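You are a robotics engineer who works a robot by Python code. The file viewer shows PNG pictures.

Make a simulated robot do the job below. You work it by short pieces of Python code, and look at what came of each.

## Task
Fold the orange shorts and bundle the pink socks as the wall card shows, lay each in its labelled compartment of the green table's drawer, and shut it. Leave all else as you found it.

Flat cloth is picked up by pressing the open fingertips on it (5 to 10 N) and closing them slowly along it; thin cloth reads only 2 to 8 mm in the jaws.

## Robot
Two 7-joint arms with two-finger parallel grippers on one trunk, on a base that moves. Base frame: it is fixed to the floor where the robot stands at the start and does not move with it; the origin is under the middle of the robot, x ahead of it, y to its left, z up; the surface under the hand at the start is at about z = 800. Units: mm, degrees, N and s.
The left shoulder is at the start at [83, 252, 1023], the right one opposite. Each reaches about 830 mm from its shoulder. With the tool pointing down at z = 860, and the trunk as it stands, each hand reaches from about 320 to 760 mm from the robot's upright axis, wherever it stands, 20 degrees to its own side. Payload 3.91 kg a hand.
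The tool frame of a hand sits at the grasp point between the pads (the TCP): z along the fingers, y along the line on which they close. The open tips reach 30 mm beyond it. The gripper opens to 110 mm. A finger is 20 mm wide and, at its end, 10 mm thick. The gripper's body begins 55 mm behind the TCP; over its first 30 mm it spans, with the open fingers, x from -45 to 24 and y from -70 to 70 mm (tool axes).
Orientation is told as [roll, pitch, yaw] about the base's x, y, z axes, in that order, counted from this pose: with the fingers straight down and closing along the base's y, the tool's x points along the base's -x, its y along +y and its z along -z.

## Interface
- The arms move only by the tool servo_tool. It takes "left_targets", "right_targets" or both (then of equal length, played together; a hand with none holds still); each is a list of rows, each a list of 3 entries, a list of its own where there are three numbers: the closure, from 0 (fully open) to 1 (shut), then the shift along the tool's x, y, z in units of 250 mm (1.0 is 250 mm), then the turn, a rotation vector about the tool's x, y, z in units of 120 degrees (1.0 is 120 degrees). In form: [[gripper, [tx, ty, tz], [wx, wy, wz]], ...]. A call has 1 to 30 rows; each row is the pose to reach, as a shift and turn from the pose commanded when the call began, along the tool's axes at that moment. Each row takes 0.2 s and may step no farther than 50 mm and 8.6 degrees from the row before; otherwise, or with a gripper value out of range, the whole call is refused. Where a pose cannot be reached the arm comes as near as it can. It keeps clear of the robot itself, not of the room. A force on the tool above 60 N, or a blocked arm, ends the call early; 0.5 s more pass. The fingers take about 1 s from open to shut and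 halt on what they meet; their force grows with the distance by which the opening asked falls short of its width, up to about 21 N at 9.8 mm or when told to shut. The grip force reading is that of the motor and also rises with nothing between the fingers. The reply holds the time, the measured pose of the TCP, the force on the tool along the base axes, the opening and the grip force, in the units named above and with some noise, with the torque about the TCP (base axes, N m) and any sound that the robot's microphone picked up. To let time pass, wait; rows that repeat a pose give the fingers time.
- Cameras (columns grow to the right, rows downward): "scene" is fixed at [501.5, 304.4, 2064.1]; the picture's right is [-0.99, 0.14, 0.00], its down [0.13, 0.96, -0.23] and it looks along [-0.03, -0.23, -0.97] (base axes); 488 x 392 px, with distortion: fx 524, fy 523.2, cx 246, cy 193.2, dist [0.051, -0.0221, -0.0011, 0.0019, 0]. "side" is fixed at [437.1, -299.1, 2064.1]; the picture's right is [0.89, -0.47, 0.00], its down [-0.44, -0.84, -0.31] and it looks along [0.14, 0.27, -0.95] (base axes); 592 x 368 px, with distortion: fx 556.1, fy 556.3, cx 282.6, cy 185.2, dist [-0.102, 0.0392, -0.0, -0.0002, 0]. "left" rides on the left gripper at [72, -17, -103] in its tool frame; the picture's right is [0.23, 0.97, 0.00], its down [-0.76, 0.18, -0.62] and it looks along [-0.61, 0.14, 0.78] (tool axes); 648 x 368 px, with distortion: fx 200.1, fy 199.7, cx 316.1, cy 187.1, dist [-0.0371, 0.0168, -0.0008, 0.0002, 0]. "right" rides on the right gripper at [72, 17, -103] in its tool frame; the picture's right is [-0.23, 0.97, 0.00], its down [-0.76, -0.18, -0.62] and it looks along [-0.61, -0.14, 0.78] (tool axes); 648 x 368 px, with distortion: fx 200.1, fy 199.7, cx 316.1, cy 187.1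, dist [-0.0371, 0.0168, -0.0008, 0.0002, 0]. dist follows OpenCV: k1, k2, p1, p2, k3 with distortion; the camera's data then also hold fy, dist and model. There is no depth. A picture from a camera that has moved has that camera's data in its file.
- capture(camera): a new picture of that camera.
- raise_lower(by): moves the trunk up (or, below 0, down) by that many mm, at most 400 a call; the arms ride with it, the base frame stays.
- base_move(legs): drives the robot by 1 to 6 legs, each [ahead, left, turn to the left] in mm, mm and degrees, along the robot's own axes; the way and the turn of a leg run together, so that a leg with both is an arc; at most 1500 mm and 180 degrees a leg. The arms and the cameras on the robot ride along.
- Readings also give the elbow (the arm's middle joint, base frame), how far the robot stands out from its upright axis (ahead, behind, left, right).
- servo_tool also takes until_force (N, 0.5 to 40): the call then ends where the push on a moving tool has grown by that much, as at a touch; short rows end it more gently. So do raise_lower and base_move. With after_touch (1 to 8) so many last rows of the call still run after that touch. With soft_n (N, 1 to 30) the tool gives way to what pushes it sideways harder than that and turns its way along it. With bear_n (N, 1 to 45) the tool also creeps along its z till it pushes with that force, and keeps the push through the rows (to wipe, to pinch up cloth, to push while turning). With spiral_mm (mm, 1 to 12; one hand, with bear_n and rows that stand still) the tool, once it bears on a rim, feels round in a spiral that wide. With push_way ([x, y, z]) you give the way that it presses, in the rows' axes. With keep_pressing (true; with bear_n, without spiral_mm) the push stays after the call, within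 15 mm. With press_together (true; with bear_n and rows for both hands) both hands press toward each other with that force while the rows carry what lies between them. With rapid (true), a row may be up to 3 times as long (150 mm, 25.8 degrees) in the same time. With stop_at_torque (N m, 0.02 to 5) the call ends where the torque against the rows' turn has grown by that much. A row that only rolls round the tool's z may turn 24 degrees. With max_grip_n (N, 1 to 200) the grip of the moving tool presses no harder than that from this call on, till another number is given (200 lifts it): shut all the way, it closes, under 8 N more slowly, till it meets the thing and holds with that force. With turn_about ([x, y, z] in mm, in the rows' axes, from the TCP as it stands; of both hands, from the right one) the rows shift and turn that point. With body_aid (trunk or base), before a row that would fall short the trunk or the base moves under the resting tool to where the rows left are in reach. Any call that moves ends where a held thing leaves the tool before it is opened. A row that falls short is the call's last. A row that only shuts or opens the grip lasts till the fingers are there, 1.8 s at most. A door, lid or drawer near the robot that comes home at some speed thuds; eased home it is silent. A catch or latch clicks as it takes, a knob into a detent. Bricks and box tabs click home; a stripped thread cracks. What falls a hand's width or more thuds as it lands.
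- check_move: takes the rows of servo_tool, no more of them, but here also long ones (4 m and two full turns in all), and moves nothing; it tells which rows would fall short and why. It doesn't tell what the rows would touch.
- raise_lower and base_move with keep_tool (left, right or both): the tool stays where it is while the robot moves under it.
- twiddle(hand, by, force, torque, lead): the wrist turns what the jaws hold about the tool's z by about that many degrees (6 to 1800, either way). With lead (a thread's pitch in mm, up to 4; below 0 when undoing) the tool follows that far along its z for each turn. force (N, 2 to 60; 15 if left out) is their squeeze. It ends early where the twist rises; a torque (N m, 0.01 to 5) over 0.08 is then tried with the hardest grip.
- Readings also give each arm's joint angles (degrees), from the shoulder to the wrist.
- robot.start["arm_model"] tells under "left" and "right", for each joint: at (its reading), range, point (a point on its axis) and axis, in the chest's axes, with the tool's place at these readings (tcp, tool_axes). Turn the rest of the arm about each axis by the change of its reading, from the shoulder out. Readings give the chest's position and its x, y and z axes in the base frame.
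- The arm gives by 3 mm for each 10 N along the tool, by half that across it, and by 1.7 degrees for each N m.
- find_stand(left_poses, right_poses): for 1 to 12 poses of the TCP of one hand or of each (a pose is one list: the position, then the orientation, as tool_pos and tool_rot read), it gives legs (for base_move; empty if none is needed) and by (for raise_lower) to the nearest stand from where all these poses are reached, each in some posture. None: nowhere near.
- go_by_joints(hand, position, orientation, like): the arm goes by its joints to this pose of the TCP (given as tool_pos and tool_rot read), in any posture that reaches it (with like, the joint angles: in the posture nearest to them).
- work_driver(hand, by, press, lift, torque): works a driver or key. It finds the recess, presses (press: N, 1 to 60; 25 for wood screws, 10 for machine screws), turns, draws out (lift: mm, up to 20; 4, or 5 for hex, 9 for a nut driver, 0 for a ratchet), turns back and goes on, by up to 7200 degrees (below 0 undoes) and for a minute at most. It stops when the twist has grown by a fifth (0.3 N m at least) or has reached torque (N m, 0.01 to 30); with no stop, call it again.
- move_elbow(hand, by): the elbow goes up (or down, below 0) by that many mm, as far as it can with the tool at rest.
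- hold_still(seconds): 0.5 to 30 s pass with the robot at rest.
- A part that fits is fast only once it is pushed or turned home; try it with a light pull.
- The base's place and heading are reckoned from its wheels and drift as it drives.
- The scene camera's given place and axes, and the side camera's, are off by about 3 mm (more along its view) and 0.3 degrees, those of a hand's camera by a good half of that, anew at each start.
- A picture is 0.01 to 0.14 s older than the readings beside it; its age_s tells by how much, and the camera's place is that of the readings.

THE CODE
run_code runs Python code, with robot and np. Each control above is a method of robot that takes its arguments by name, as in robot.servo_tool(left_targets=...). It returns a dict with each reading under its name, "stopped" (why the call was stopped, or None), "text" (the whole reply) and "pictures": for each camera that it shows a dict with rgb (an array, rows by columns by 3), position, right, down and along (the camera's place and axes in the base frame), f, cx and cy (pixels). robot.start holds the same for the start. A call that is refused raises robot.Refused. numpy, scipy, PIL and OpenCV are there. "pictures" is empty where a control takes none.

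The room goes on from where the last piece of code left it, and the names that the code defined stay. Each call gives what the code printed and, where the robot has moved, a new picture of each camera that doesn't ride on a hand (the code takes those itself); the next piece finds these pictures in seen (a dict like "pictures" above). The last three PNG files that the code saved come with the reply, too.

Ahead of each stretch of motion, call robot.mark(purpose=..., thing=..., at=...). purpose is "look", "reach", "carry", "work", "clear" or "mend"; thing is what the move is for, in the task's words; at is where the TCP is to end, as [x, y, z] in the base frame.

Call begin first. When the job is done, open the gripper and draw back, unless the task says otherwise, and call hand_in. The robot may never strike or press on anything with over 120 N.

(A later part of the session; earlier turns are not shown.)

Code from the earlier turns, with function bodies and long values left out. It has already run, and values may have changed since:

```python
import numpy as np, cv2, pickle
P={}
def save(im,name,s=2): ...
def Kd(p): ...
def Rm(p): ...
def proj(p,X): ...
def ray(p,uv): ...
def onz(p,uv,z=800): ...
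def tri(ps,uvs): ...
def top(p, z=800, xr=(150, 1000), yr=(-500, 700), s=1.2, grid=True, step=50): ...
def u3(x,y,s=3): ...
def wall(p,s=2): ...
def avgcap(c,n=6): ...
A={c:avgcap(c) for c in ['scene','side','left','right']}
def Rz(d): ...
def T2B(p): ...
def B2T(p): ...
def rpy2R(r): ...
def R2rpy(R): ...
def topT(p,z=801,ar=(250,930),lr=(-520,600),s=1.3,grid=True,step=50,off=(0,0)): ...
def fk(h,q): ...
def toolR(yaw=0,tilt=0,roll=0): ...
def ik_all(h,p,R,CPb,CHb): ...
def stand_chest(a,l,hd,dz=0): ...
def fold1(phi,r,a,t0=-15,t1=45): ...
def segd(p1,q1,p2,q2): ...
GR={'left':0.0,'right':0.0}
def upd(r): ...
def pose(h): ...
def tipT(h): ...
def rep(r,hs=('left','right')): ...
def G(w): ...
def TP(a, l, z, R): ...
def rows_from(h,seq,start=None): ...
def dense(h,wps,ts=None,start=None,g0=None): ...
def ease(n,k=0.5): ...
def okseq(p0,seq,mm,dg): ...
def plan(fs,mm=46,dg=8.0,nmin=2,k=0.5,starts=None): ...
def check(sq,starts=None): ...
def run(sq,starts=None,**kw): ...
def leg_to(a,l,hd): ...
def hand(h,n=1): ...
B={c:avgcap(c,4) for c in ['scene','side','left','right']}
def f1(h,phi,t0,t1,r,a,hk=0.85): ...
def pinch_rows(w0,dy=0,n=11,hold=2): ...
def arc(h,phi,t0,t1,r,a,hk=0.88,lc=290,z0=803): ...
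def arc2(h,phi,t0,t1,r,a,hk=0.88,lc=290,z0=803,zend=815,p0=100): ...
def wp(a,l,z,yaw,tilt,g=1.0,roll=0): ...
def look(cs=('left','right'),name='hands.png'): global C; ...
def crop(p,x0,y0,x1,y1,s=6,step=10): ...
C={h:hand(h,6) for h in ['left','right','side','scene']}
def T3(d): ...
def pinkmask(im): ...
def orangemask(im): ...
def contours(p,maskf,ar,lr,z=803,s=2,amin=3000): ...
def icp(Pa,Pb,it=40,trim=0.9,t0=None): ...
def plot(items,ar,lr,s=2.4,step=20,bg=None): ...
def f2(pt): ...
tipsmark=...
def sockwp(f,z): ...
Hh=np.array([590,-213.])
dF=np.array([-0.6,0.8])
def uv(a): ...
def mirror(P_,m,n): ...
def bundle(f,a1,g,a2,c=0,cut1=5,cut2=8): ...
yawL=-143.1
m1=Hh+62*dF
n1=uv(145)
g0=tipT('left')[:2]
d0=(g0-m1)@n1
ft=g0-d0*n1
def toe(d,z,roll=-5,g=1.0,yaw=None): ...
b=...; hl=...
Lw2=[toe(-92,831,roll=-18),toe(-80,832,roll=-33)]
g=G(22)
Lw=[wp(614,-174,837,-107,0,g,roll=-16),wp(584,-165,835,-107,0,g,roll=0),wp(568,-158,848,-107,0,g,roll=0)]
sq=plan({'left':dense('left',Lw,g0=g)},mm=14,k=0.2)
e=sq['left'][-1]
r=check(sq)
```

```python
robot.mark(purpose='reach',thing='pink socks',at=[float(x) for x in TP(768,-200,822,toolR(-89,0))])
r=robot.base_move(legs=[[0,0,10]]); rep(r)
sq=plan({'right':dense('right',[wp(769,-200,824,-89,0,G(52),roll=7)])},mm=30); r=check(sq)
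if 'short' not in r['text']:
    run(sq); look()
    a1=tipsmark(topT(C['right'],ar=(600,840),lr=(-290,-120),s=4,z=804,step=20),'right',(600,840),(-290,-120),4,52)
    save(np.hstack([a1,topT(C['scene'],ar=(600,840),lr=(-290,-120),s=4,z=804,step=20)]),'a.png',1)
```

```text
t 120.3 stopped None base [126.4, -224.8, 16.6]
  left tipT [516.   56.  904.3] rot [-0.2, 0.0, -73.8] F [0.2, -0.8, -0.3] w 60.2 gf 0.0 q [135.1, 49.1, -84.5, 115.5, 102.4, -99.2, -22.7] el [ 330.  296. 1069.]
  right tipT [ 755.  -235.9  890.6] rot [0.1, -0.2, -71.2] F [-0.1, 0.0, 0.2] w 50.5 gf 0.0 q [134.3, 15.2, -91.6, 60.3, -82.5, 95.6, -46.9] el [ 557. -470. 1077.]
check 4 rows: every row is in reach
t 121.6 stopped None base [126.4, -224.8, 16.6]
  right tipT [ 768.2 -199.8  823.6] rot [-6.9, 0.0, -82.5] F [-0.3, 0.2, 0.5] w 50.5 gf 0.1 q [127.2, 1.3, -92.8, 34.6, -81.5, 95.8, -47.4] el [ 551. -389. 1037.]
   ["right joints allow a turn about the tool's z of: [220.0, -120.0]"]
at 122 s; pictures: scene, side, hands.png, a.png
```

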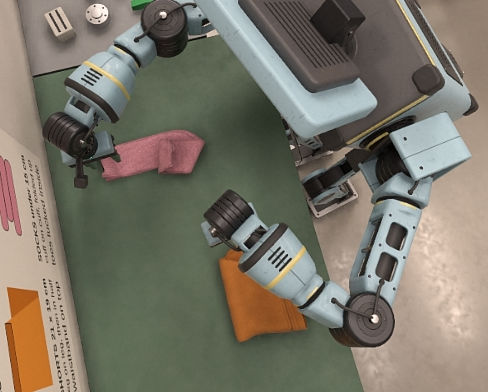

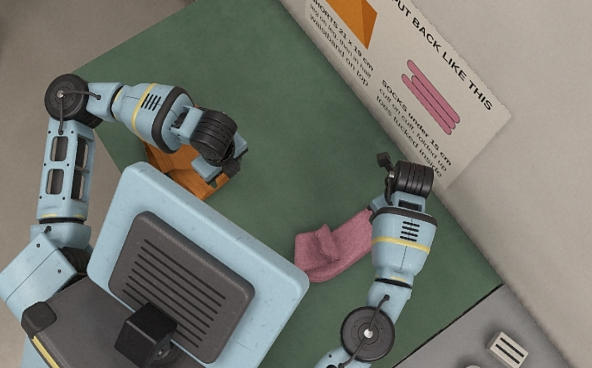

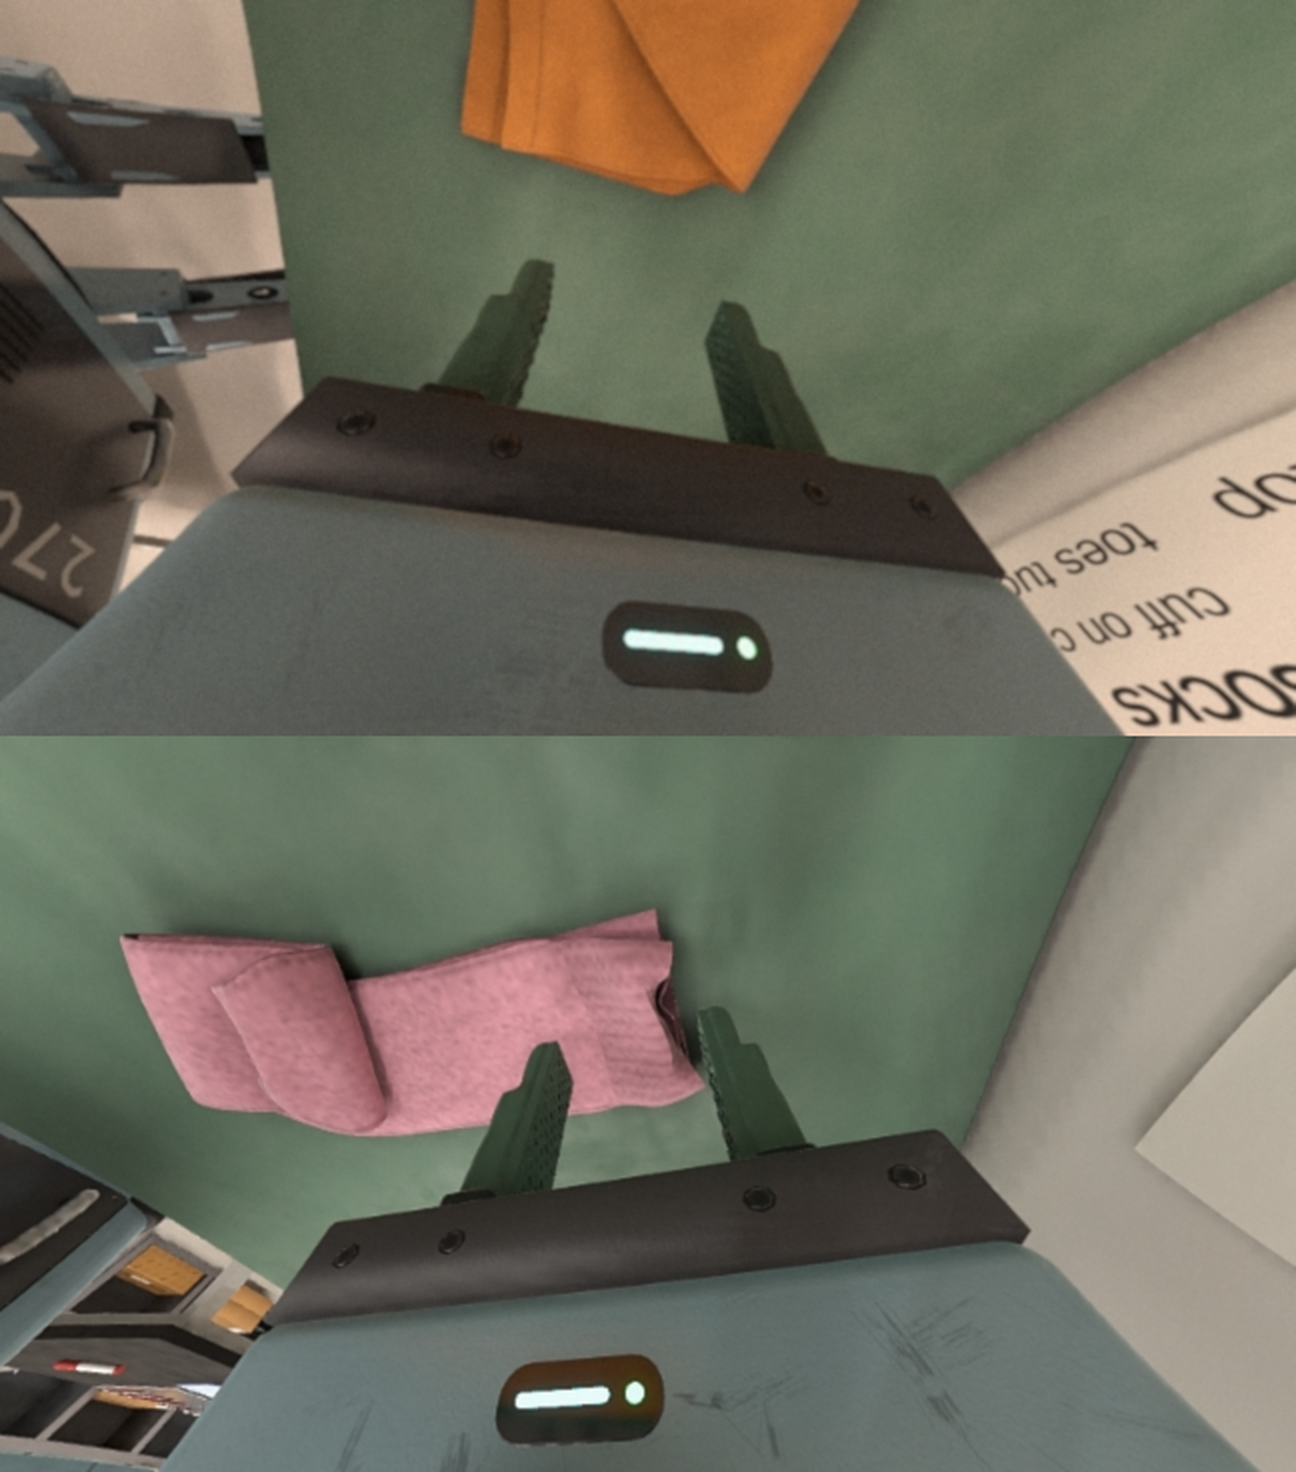

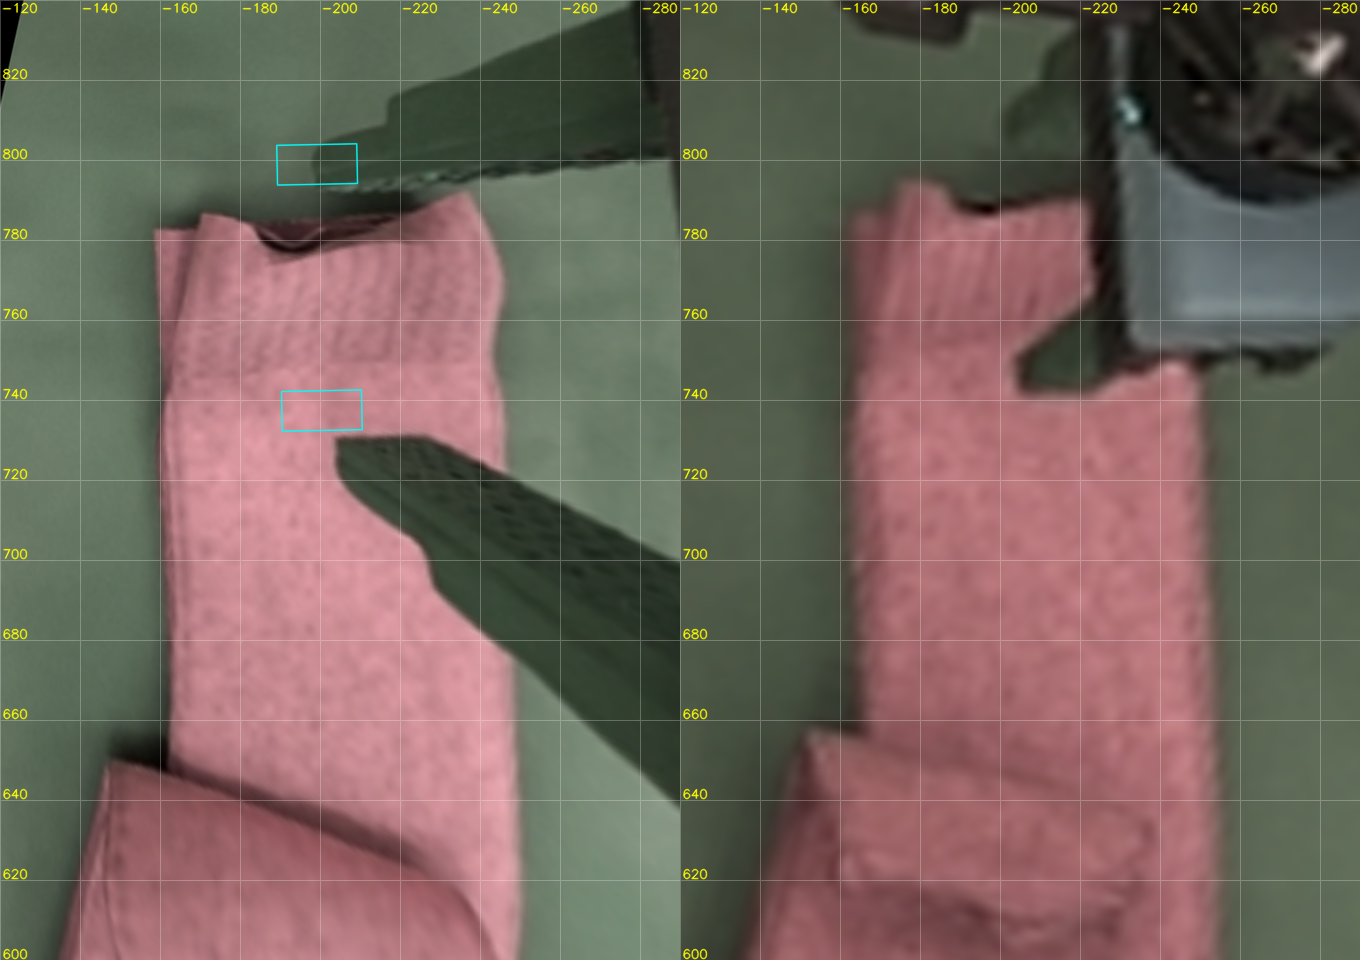

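```python
robot.mark(purpose='work',thing='pink socks',at=[float(x) for x in TP(746,-200,802,toolR(-89,0))])
run(plan({'right':dense('right',[wp(766,-200.5,806,-89,0,G(47),roll=7)])},mm=10))
r=robot.servo_tool(right_targets=[[G(47),[0,0,0],[0,0,0]]]*3+pinch_rows(47,-20,hold=3),bear_n=7); GR['right']=1.0; rep(r,['right']); look()
save(crop(C['right'],200,60,410,220,5),'a.png',1)
```

```text
t 122.5 stopped None base [126.4, -224.8, 16.6]
  right tipT [ 766.4 -200.2  806.8] rot [-6.9, 0.1, -82.4] F [-0.2, 0.3, 0.4] w 47.5 gf 0.0 q [125.8, 2.2, -93.1, 36.6, -82.0, 94.1, -46.5] el [ 553. -394. 1028.]
   ["right joints allow a turn about the tool's z of: [220.0, -120.0]"]
t 126.1 stopped None base [126.4, -224.8, 16.6]
  right tipT [ 745.4 -201.   800.4] rot [-7.0, -0.1, -82.5] F [1.5, 0.2, 6.5] w 7.8 gf 5.5 q [125.4, 7.1, -93.0, 48.5, -82.0, 92.9, -39.4] el [ 559. -422. 1026.]
   ["right joints allow a turn about the tool's z of: [210.0, -130.0]"]
at 126 s; pictures: scene, side, hands.png, a.png
```

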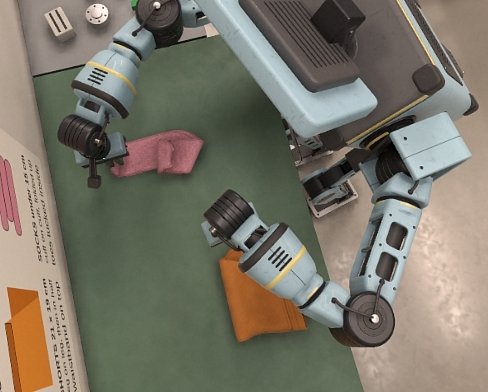

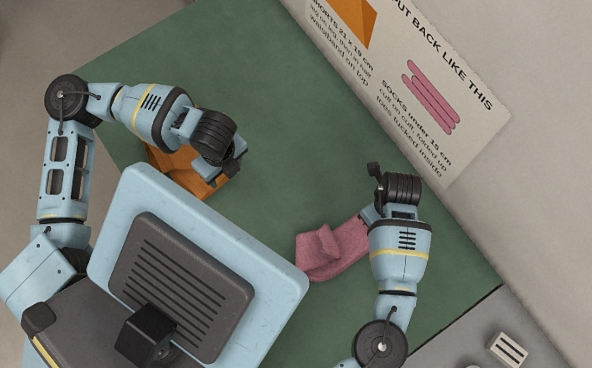

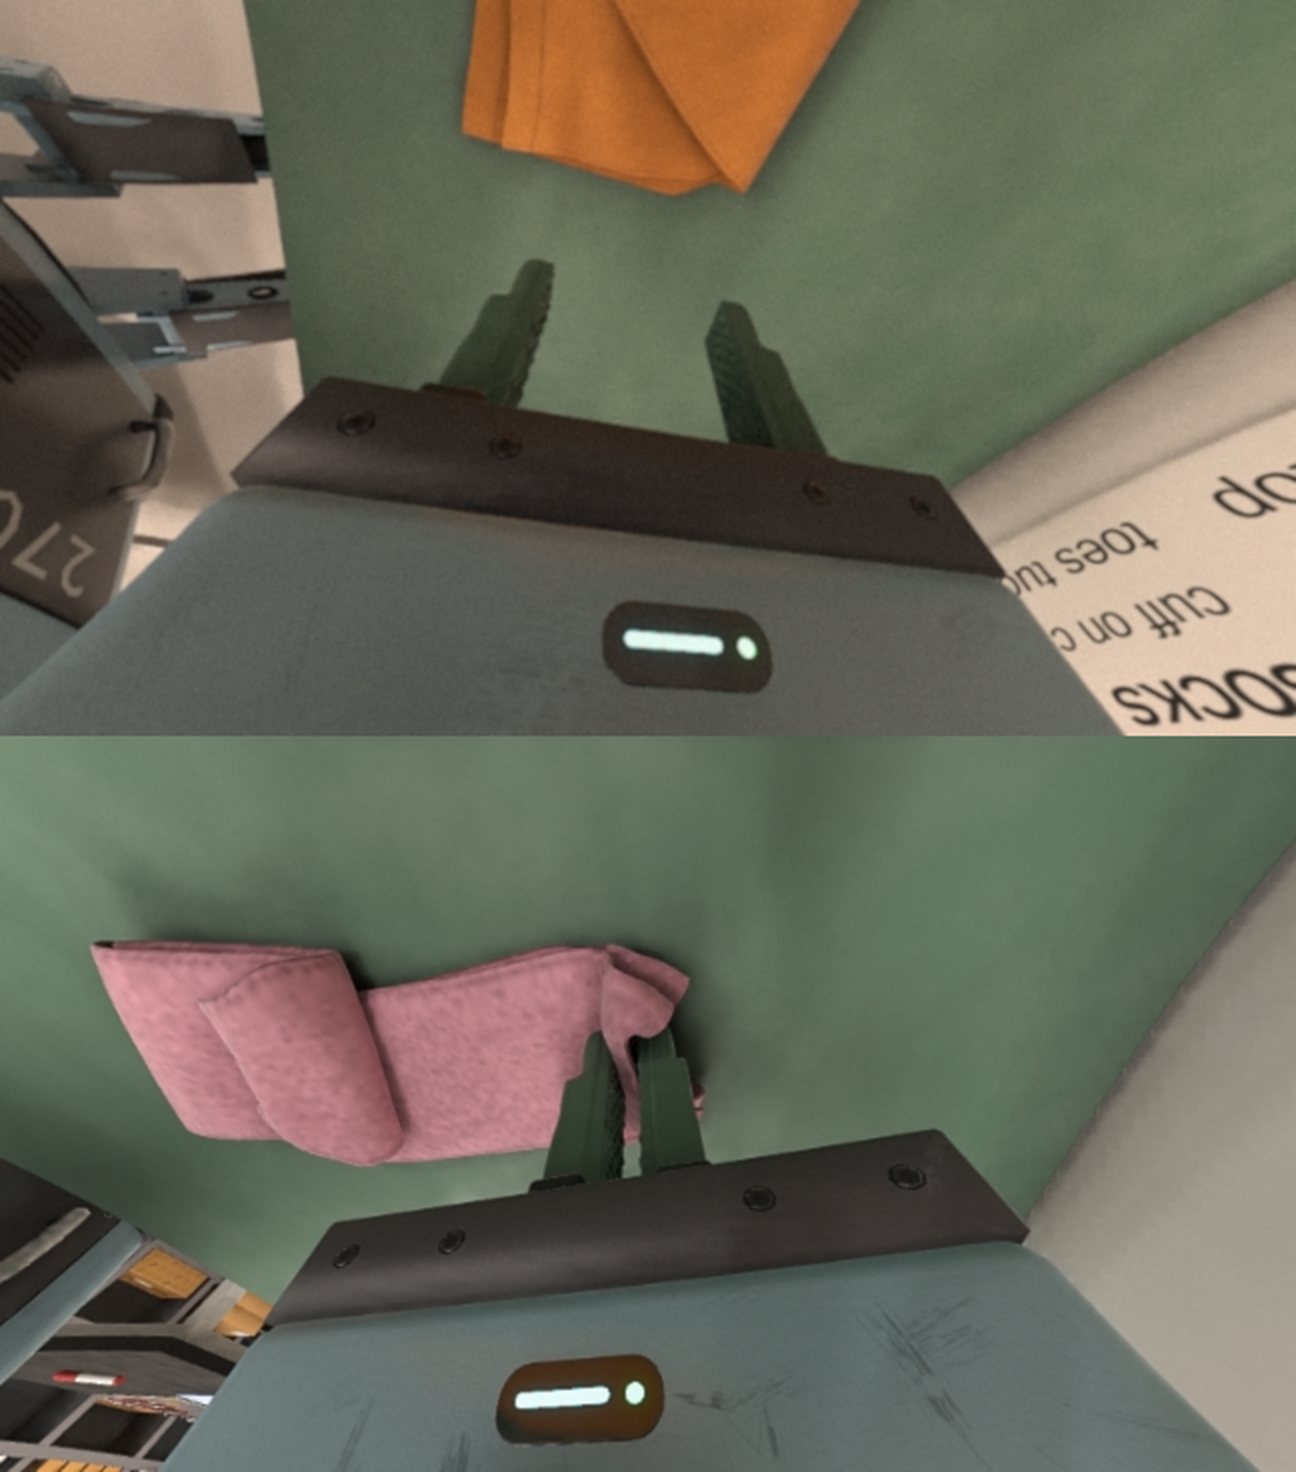

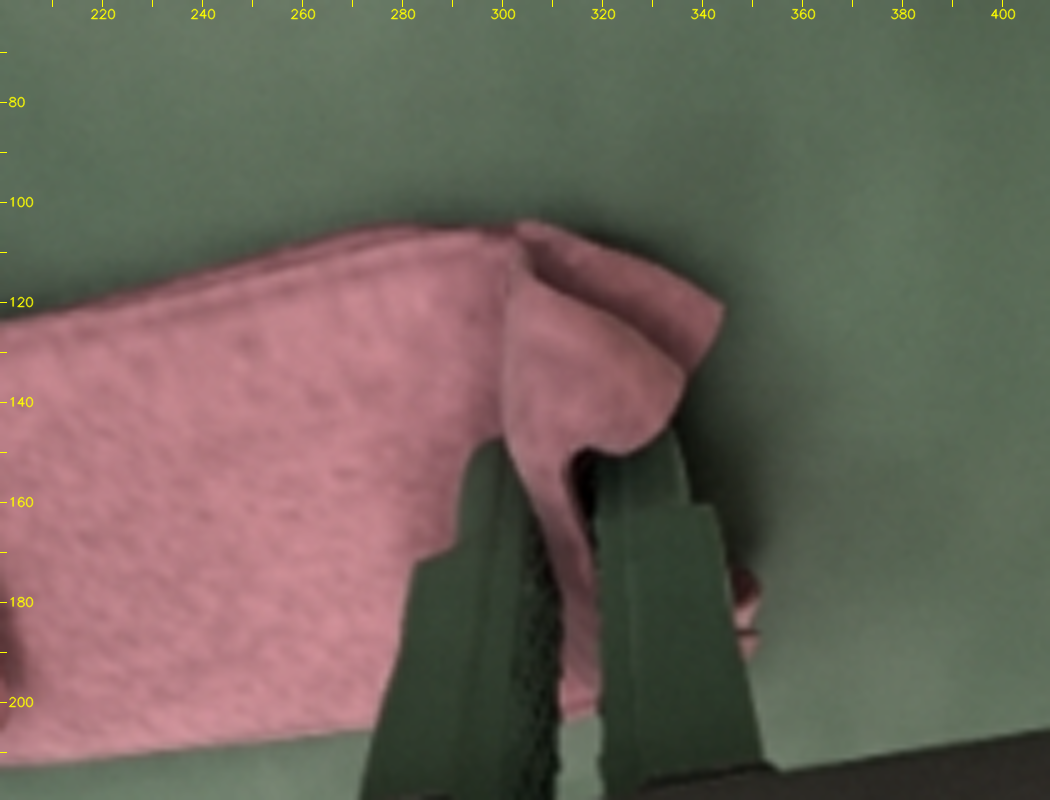

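```python
n2=uv(-11); m2=np.array([660,-201.]); g0=tipT('right')[:2]; d0=(g0-m2)@n2; ft=g0-d0*n2; print(d0,ft)
def cuf(d,z,roll,g=1.0):
    p=ft+d*n2; f=np.clip((d0-d)/(d0+45),0,1)
    return wp(p[0],p[1],z,-89-22*f,0,g,roll=roll)
Rw=[cuf(77,836,4),cuf(52,873,0),cuf(15,894,-5),cuf(-22,893,-11),cuf(-50,876,-18),cuf(-64,858,-25)]
sq=plan({'right':dense('right',Rw)},mm=20); r=check(sq)
if 'short' not in r['text']:
    robot.mark(purpose='work',thing='pink socks',at=[float(x) for x in sq['right'][-1][0]])
    run(sq); look()
    save(np.hstack([plot([(hl(~b['t']&~b['cu']),(255,255,0))],(470,740),(-320,-60),2.4,bg=topT(C[c],ar=(470,740),lr=(-320,-60),s=2.4,z=818,step=20)) for c in ['side','scene','right']]),'b.png',1)
```

```text
83.85062972327924 [ 663.11523105 -184.97352559]
check 17 rows: every row is in reach
t 130.0 stopped None base [126.4, -224.8, 16.6]
  right tipT [ 600.4 -171.5  854.9] rot [25.0, -0.1, -104.9] F [0.1, 0.0, 0.2] w 6.5 gf 3.1 q [139.5, 9.8, -99.9, 104.4, -97.9, 93.8, 34.9] el [ 550. -440. 1104.]
   ["right joints allow a turn about the tool's z of: [140.0, -200.0]"]
at 130 s; pictures: scene, side, hands.png, b.png
```

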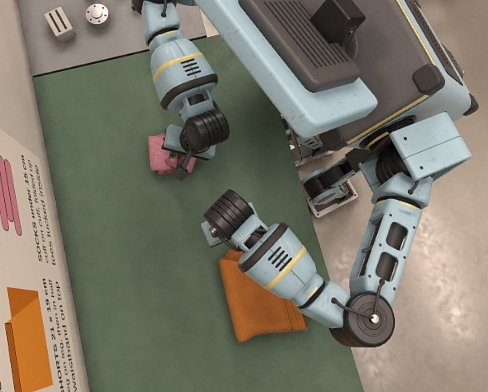

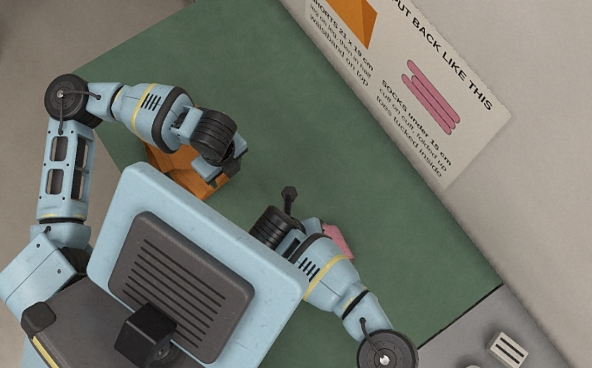

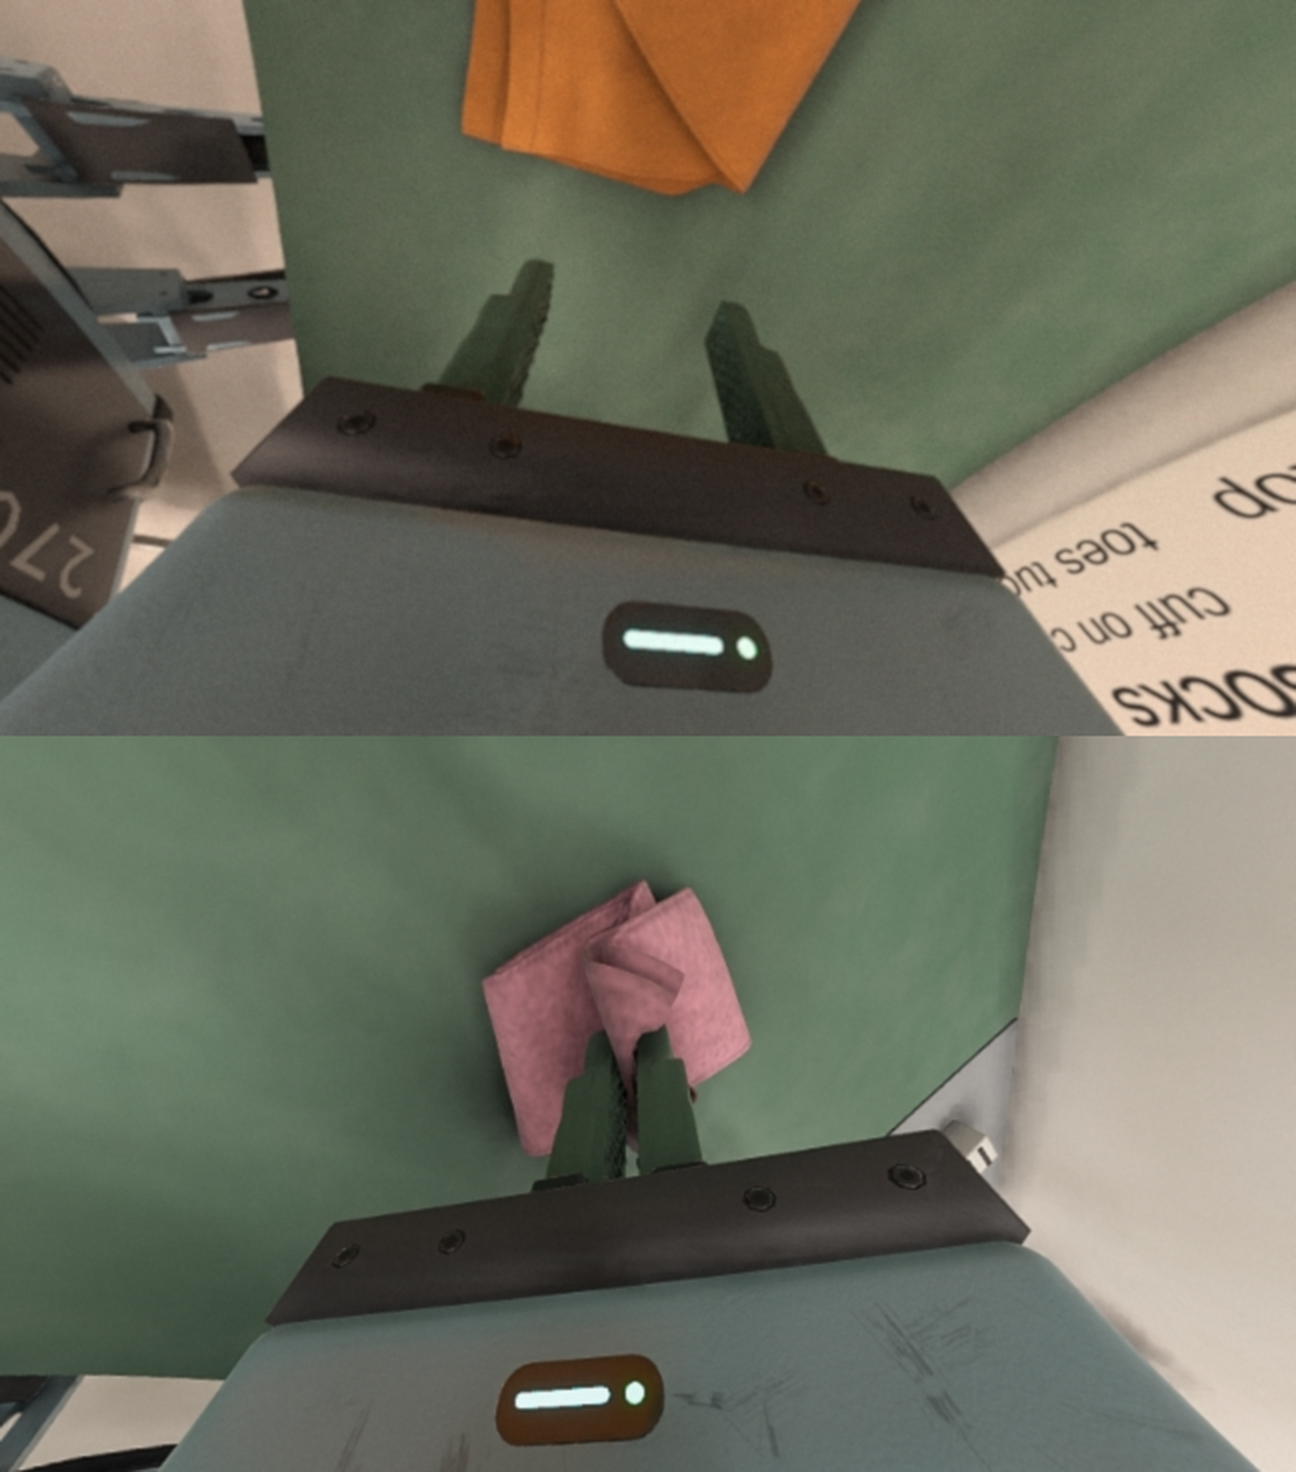

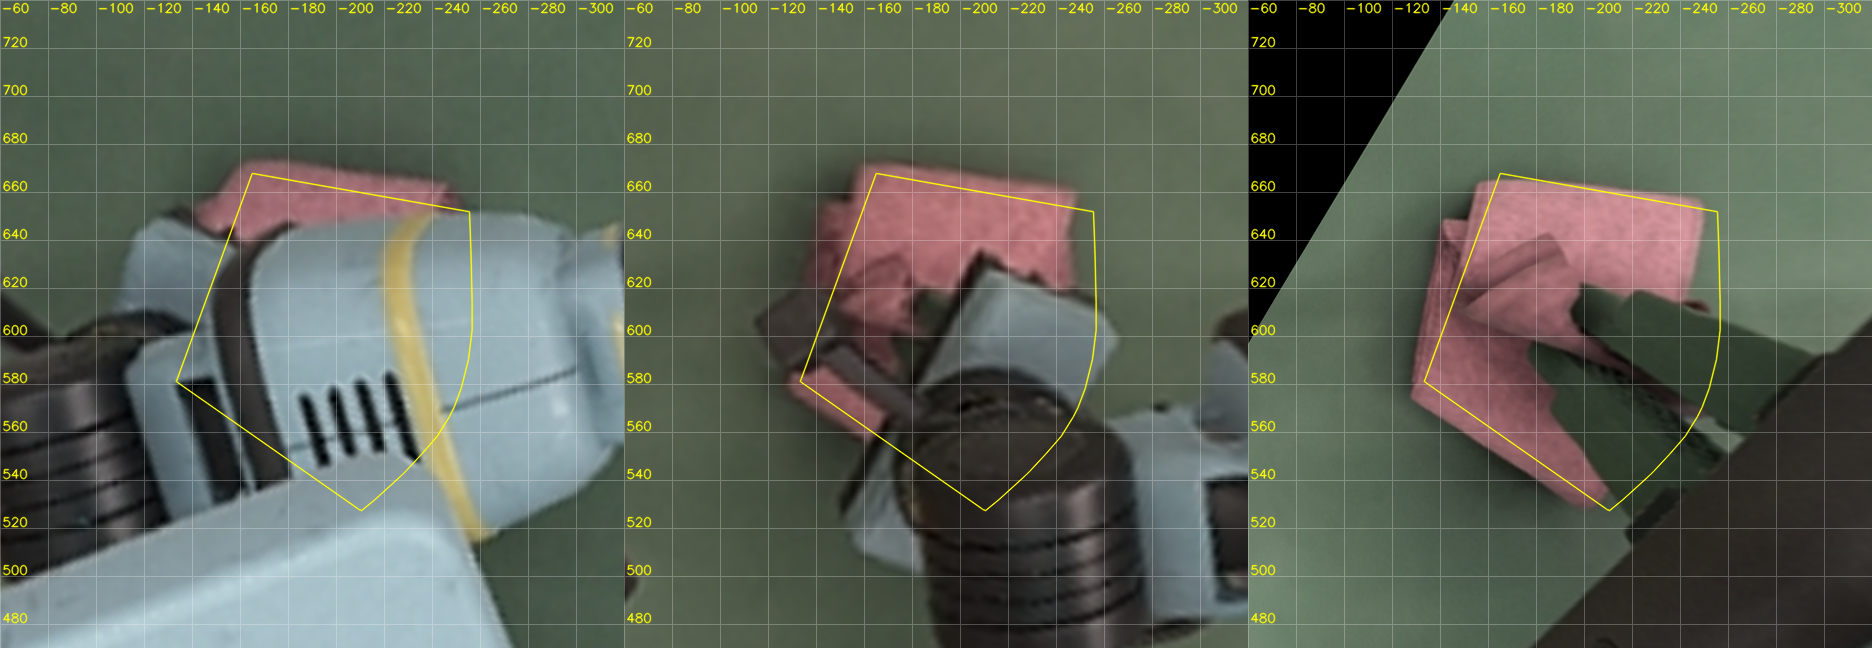

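```python
sq=plan({'right':dense('right',[wp(593,-182,850,-103,0,1.0,roll=-27)])},mm=6); e=sq['right'][-1]
g=G(24)
Rw=[wp(565,-176,852,-103,0,g,roll=-14),wp(540,-170,845,-103,0,g,roll=2),wp(517,-165,843,-103,0,g,roll=6)]
s2=plan({'right':dense('right',Rw,start=e[:2],g0=g)},mm=14,k=0.2,starts={'right':e[:2]})['right']; e2=s2[-1]
s3=plan({'right':dense('right',[wp(490,-190,875,-100,0,G(40),roll=4),wp(470,-290,900,-90,0,G(60))],start=e2[:2],g0=g)},mm=40,k=0.3,starts={'right':e2[:2]})['right']
sq['right']+=[(e[0],e[1],g)]+s2+s3
r=check(sq)
if 'short' not in r['text']:
    robot.mark(purpose='work',thing='pink socks',at=[float(x) for x in e2[0]])
    run(sq); look()
    save(np.hstack([plot([(hl(~b['t']&~b['cu']),(255,255,0))],(470,740),(-320,-60),2.4,bg=topT(C[c],ar=(470,740),lr=(-320,-60),s=2.4,z=820,step=20)) for c in ['side','scene','right']]),'b.png',1)
```

```text
check 23 rows: every row is in reach
t 135.3 stopped None base [126.4, -224.8, 16.6]
  right tipT [ 469.8 -291.3  899.6] rot [0.0, 0.5, -83.5] F [0.2, 0.9, 0.0] w 60.0 gf 0.0 q [137.3, 36.8, -82.8, 132.1, -72.5, 93.5, 16.6] el [ 531. -594. 1089.]
   ["right joints allow a turn about the tool's z of: [160.0, -190.0]"]
at 135 s; pictures: scene, side, hands.png, b.png
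```

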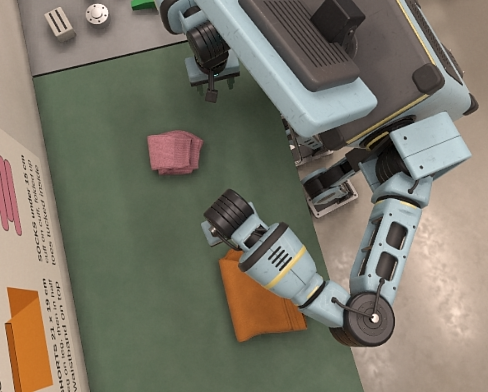

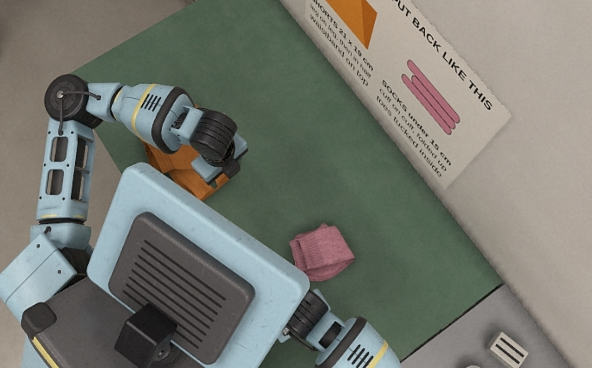

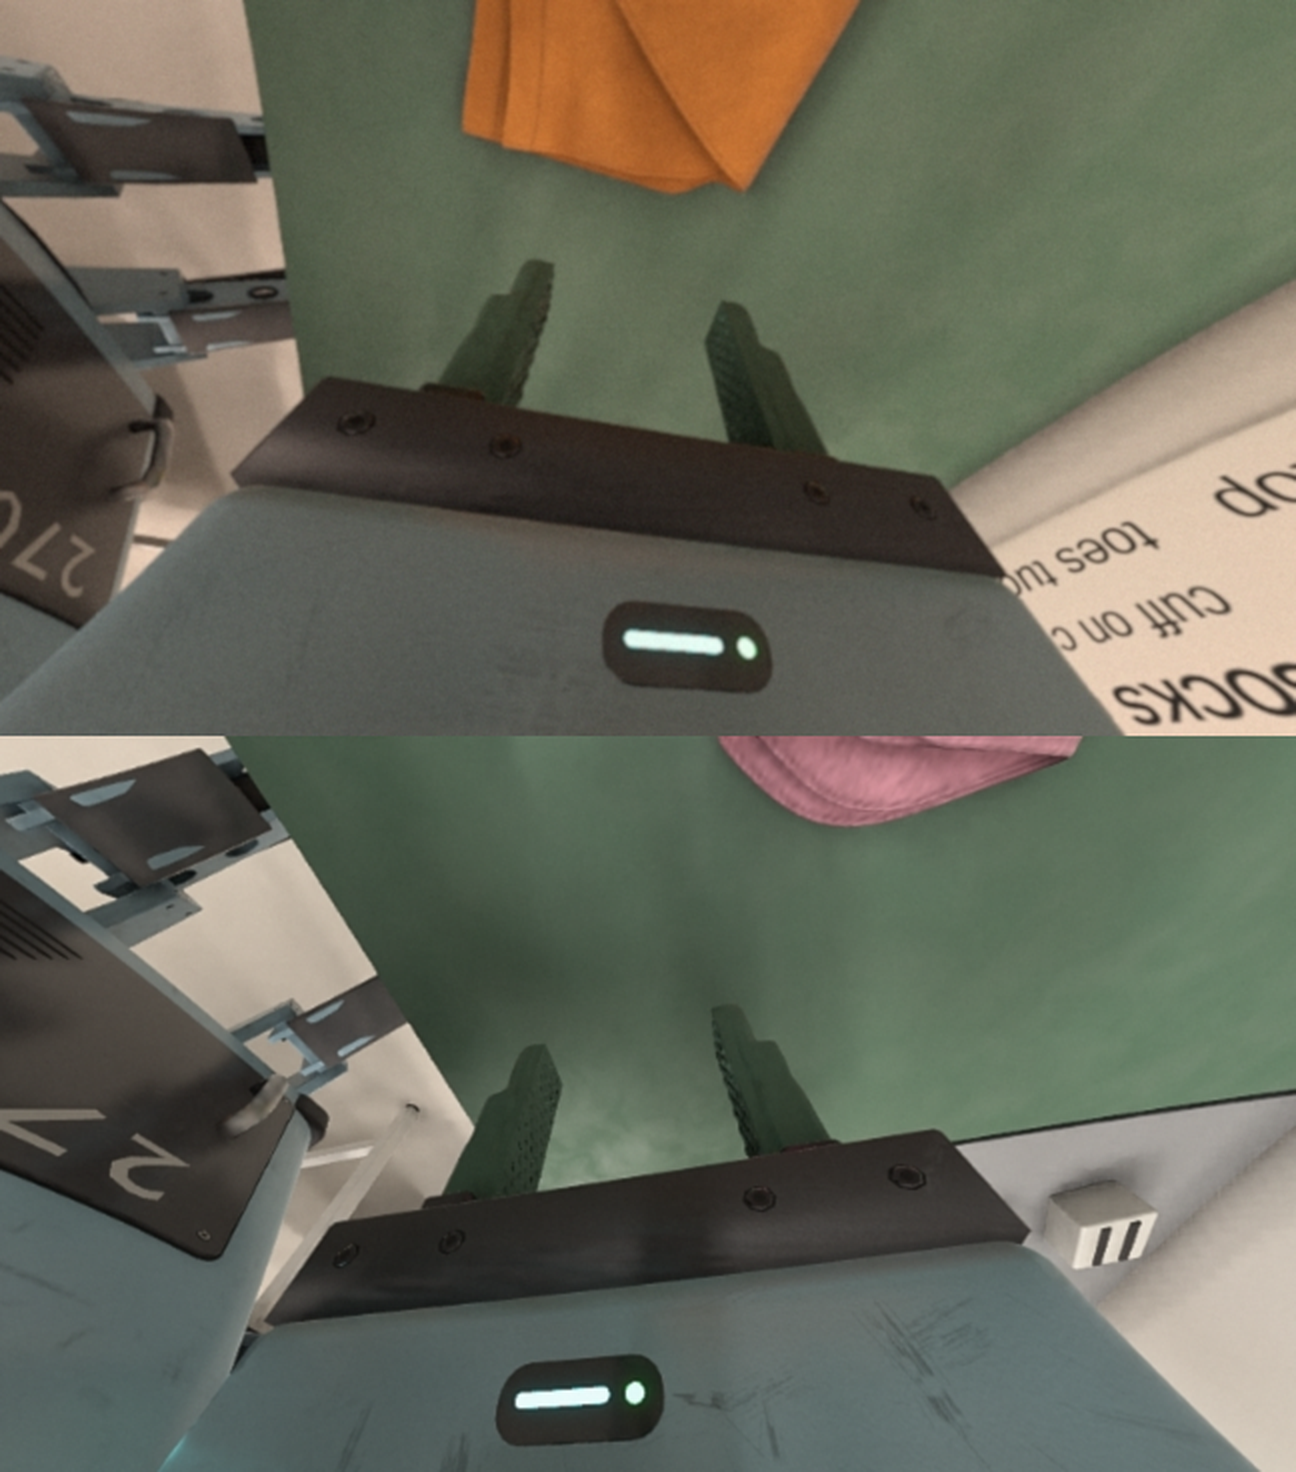

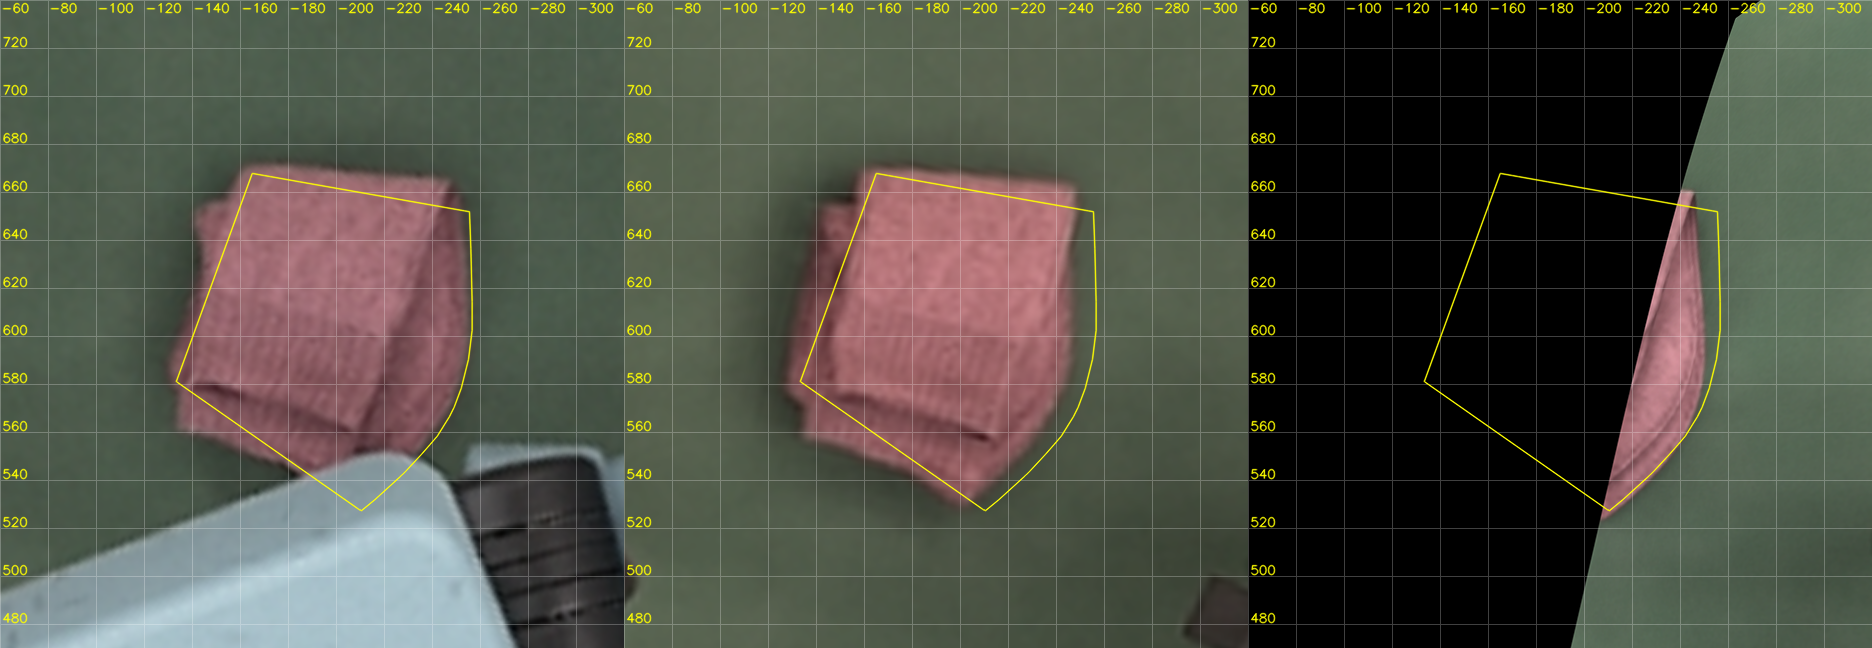

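```python
print(B2T(onz(P['scene'],[(396,20)],0)),B2T(onz(B['scene'],[(396,20),(407,0),(487,0),(487,200),(487,391)],0)))
ims=[topT(p,z=0,ar=(-900,500),lr=(-1200,700),s=0.5,step=100) for p in [B['scene'],B['side']]]
save(np.hstack(ims),'a.png',1)
save(np.hstack([topT(p,z=704,ar=(240,380),lr=(-300,-80),s=4,step=20) for p in [A['scene'],A['side']]]),'b.png',1)
save(np.vstack([C['left']['rgb'][:, :330],C['right']['rgb'][:, :330]]),'c.png',2.5)
```

```text
[[-413.45870363 -824.22742603    0.        ]] [[-413.45870363 -824.22742603    0.        ]
 [-488.98203219 -904.55005806    0.        ]
 [-821.93230361 -814.61325256    0.        ]
 [-514.86770024   31.52090622    0.        ]
 [-259.28289856  707.39359251    0.        ]]
at 135 s; pictures: a.png, b.png, c.png
```

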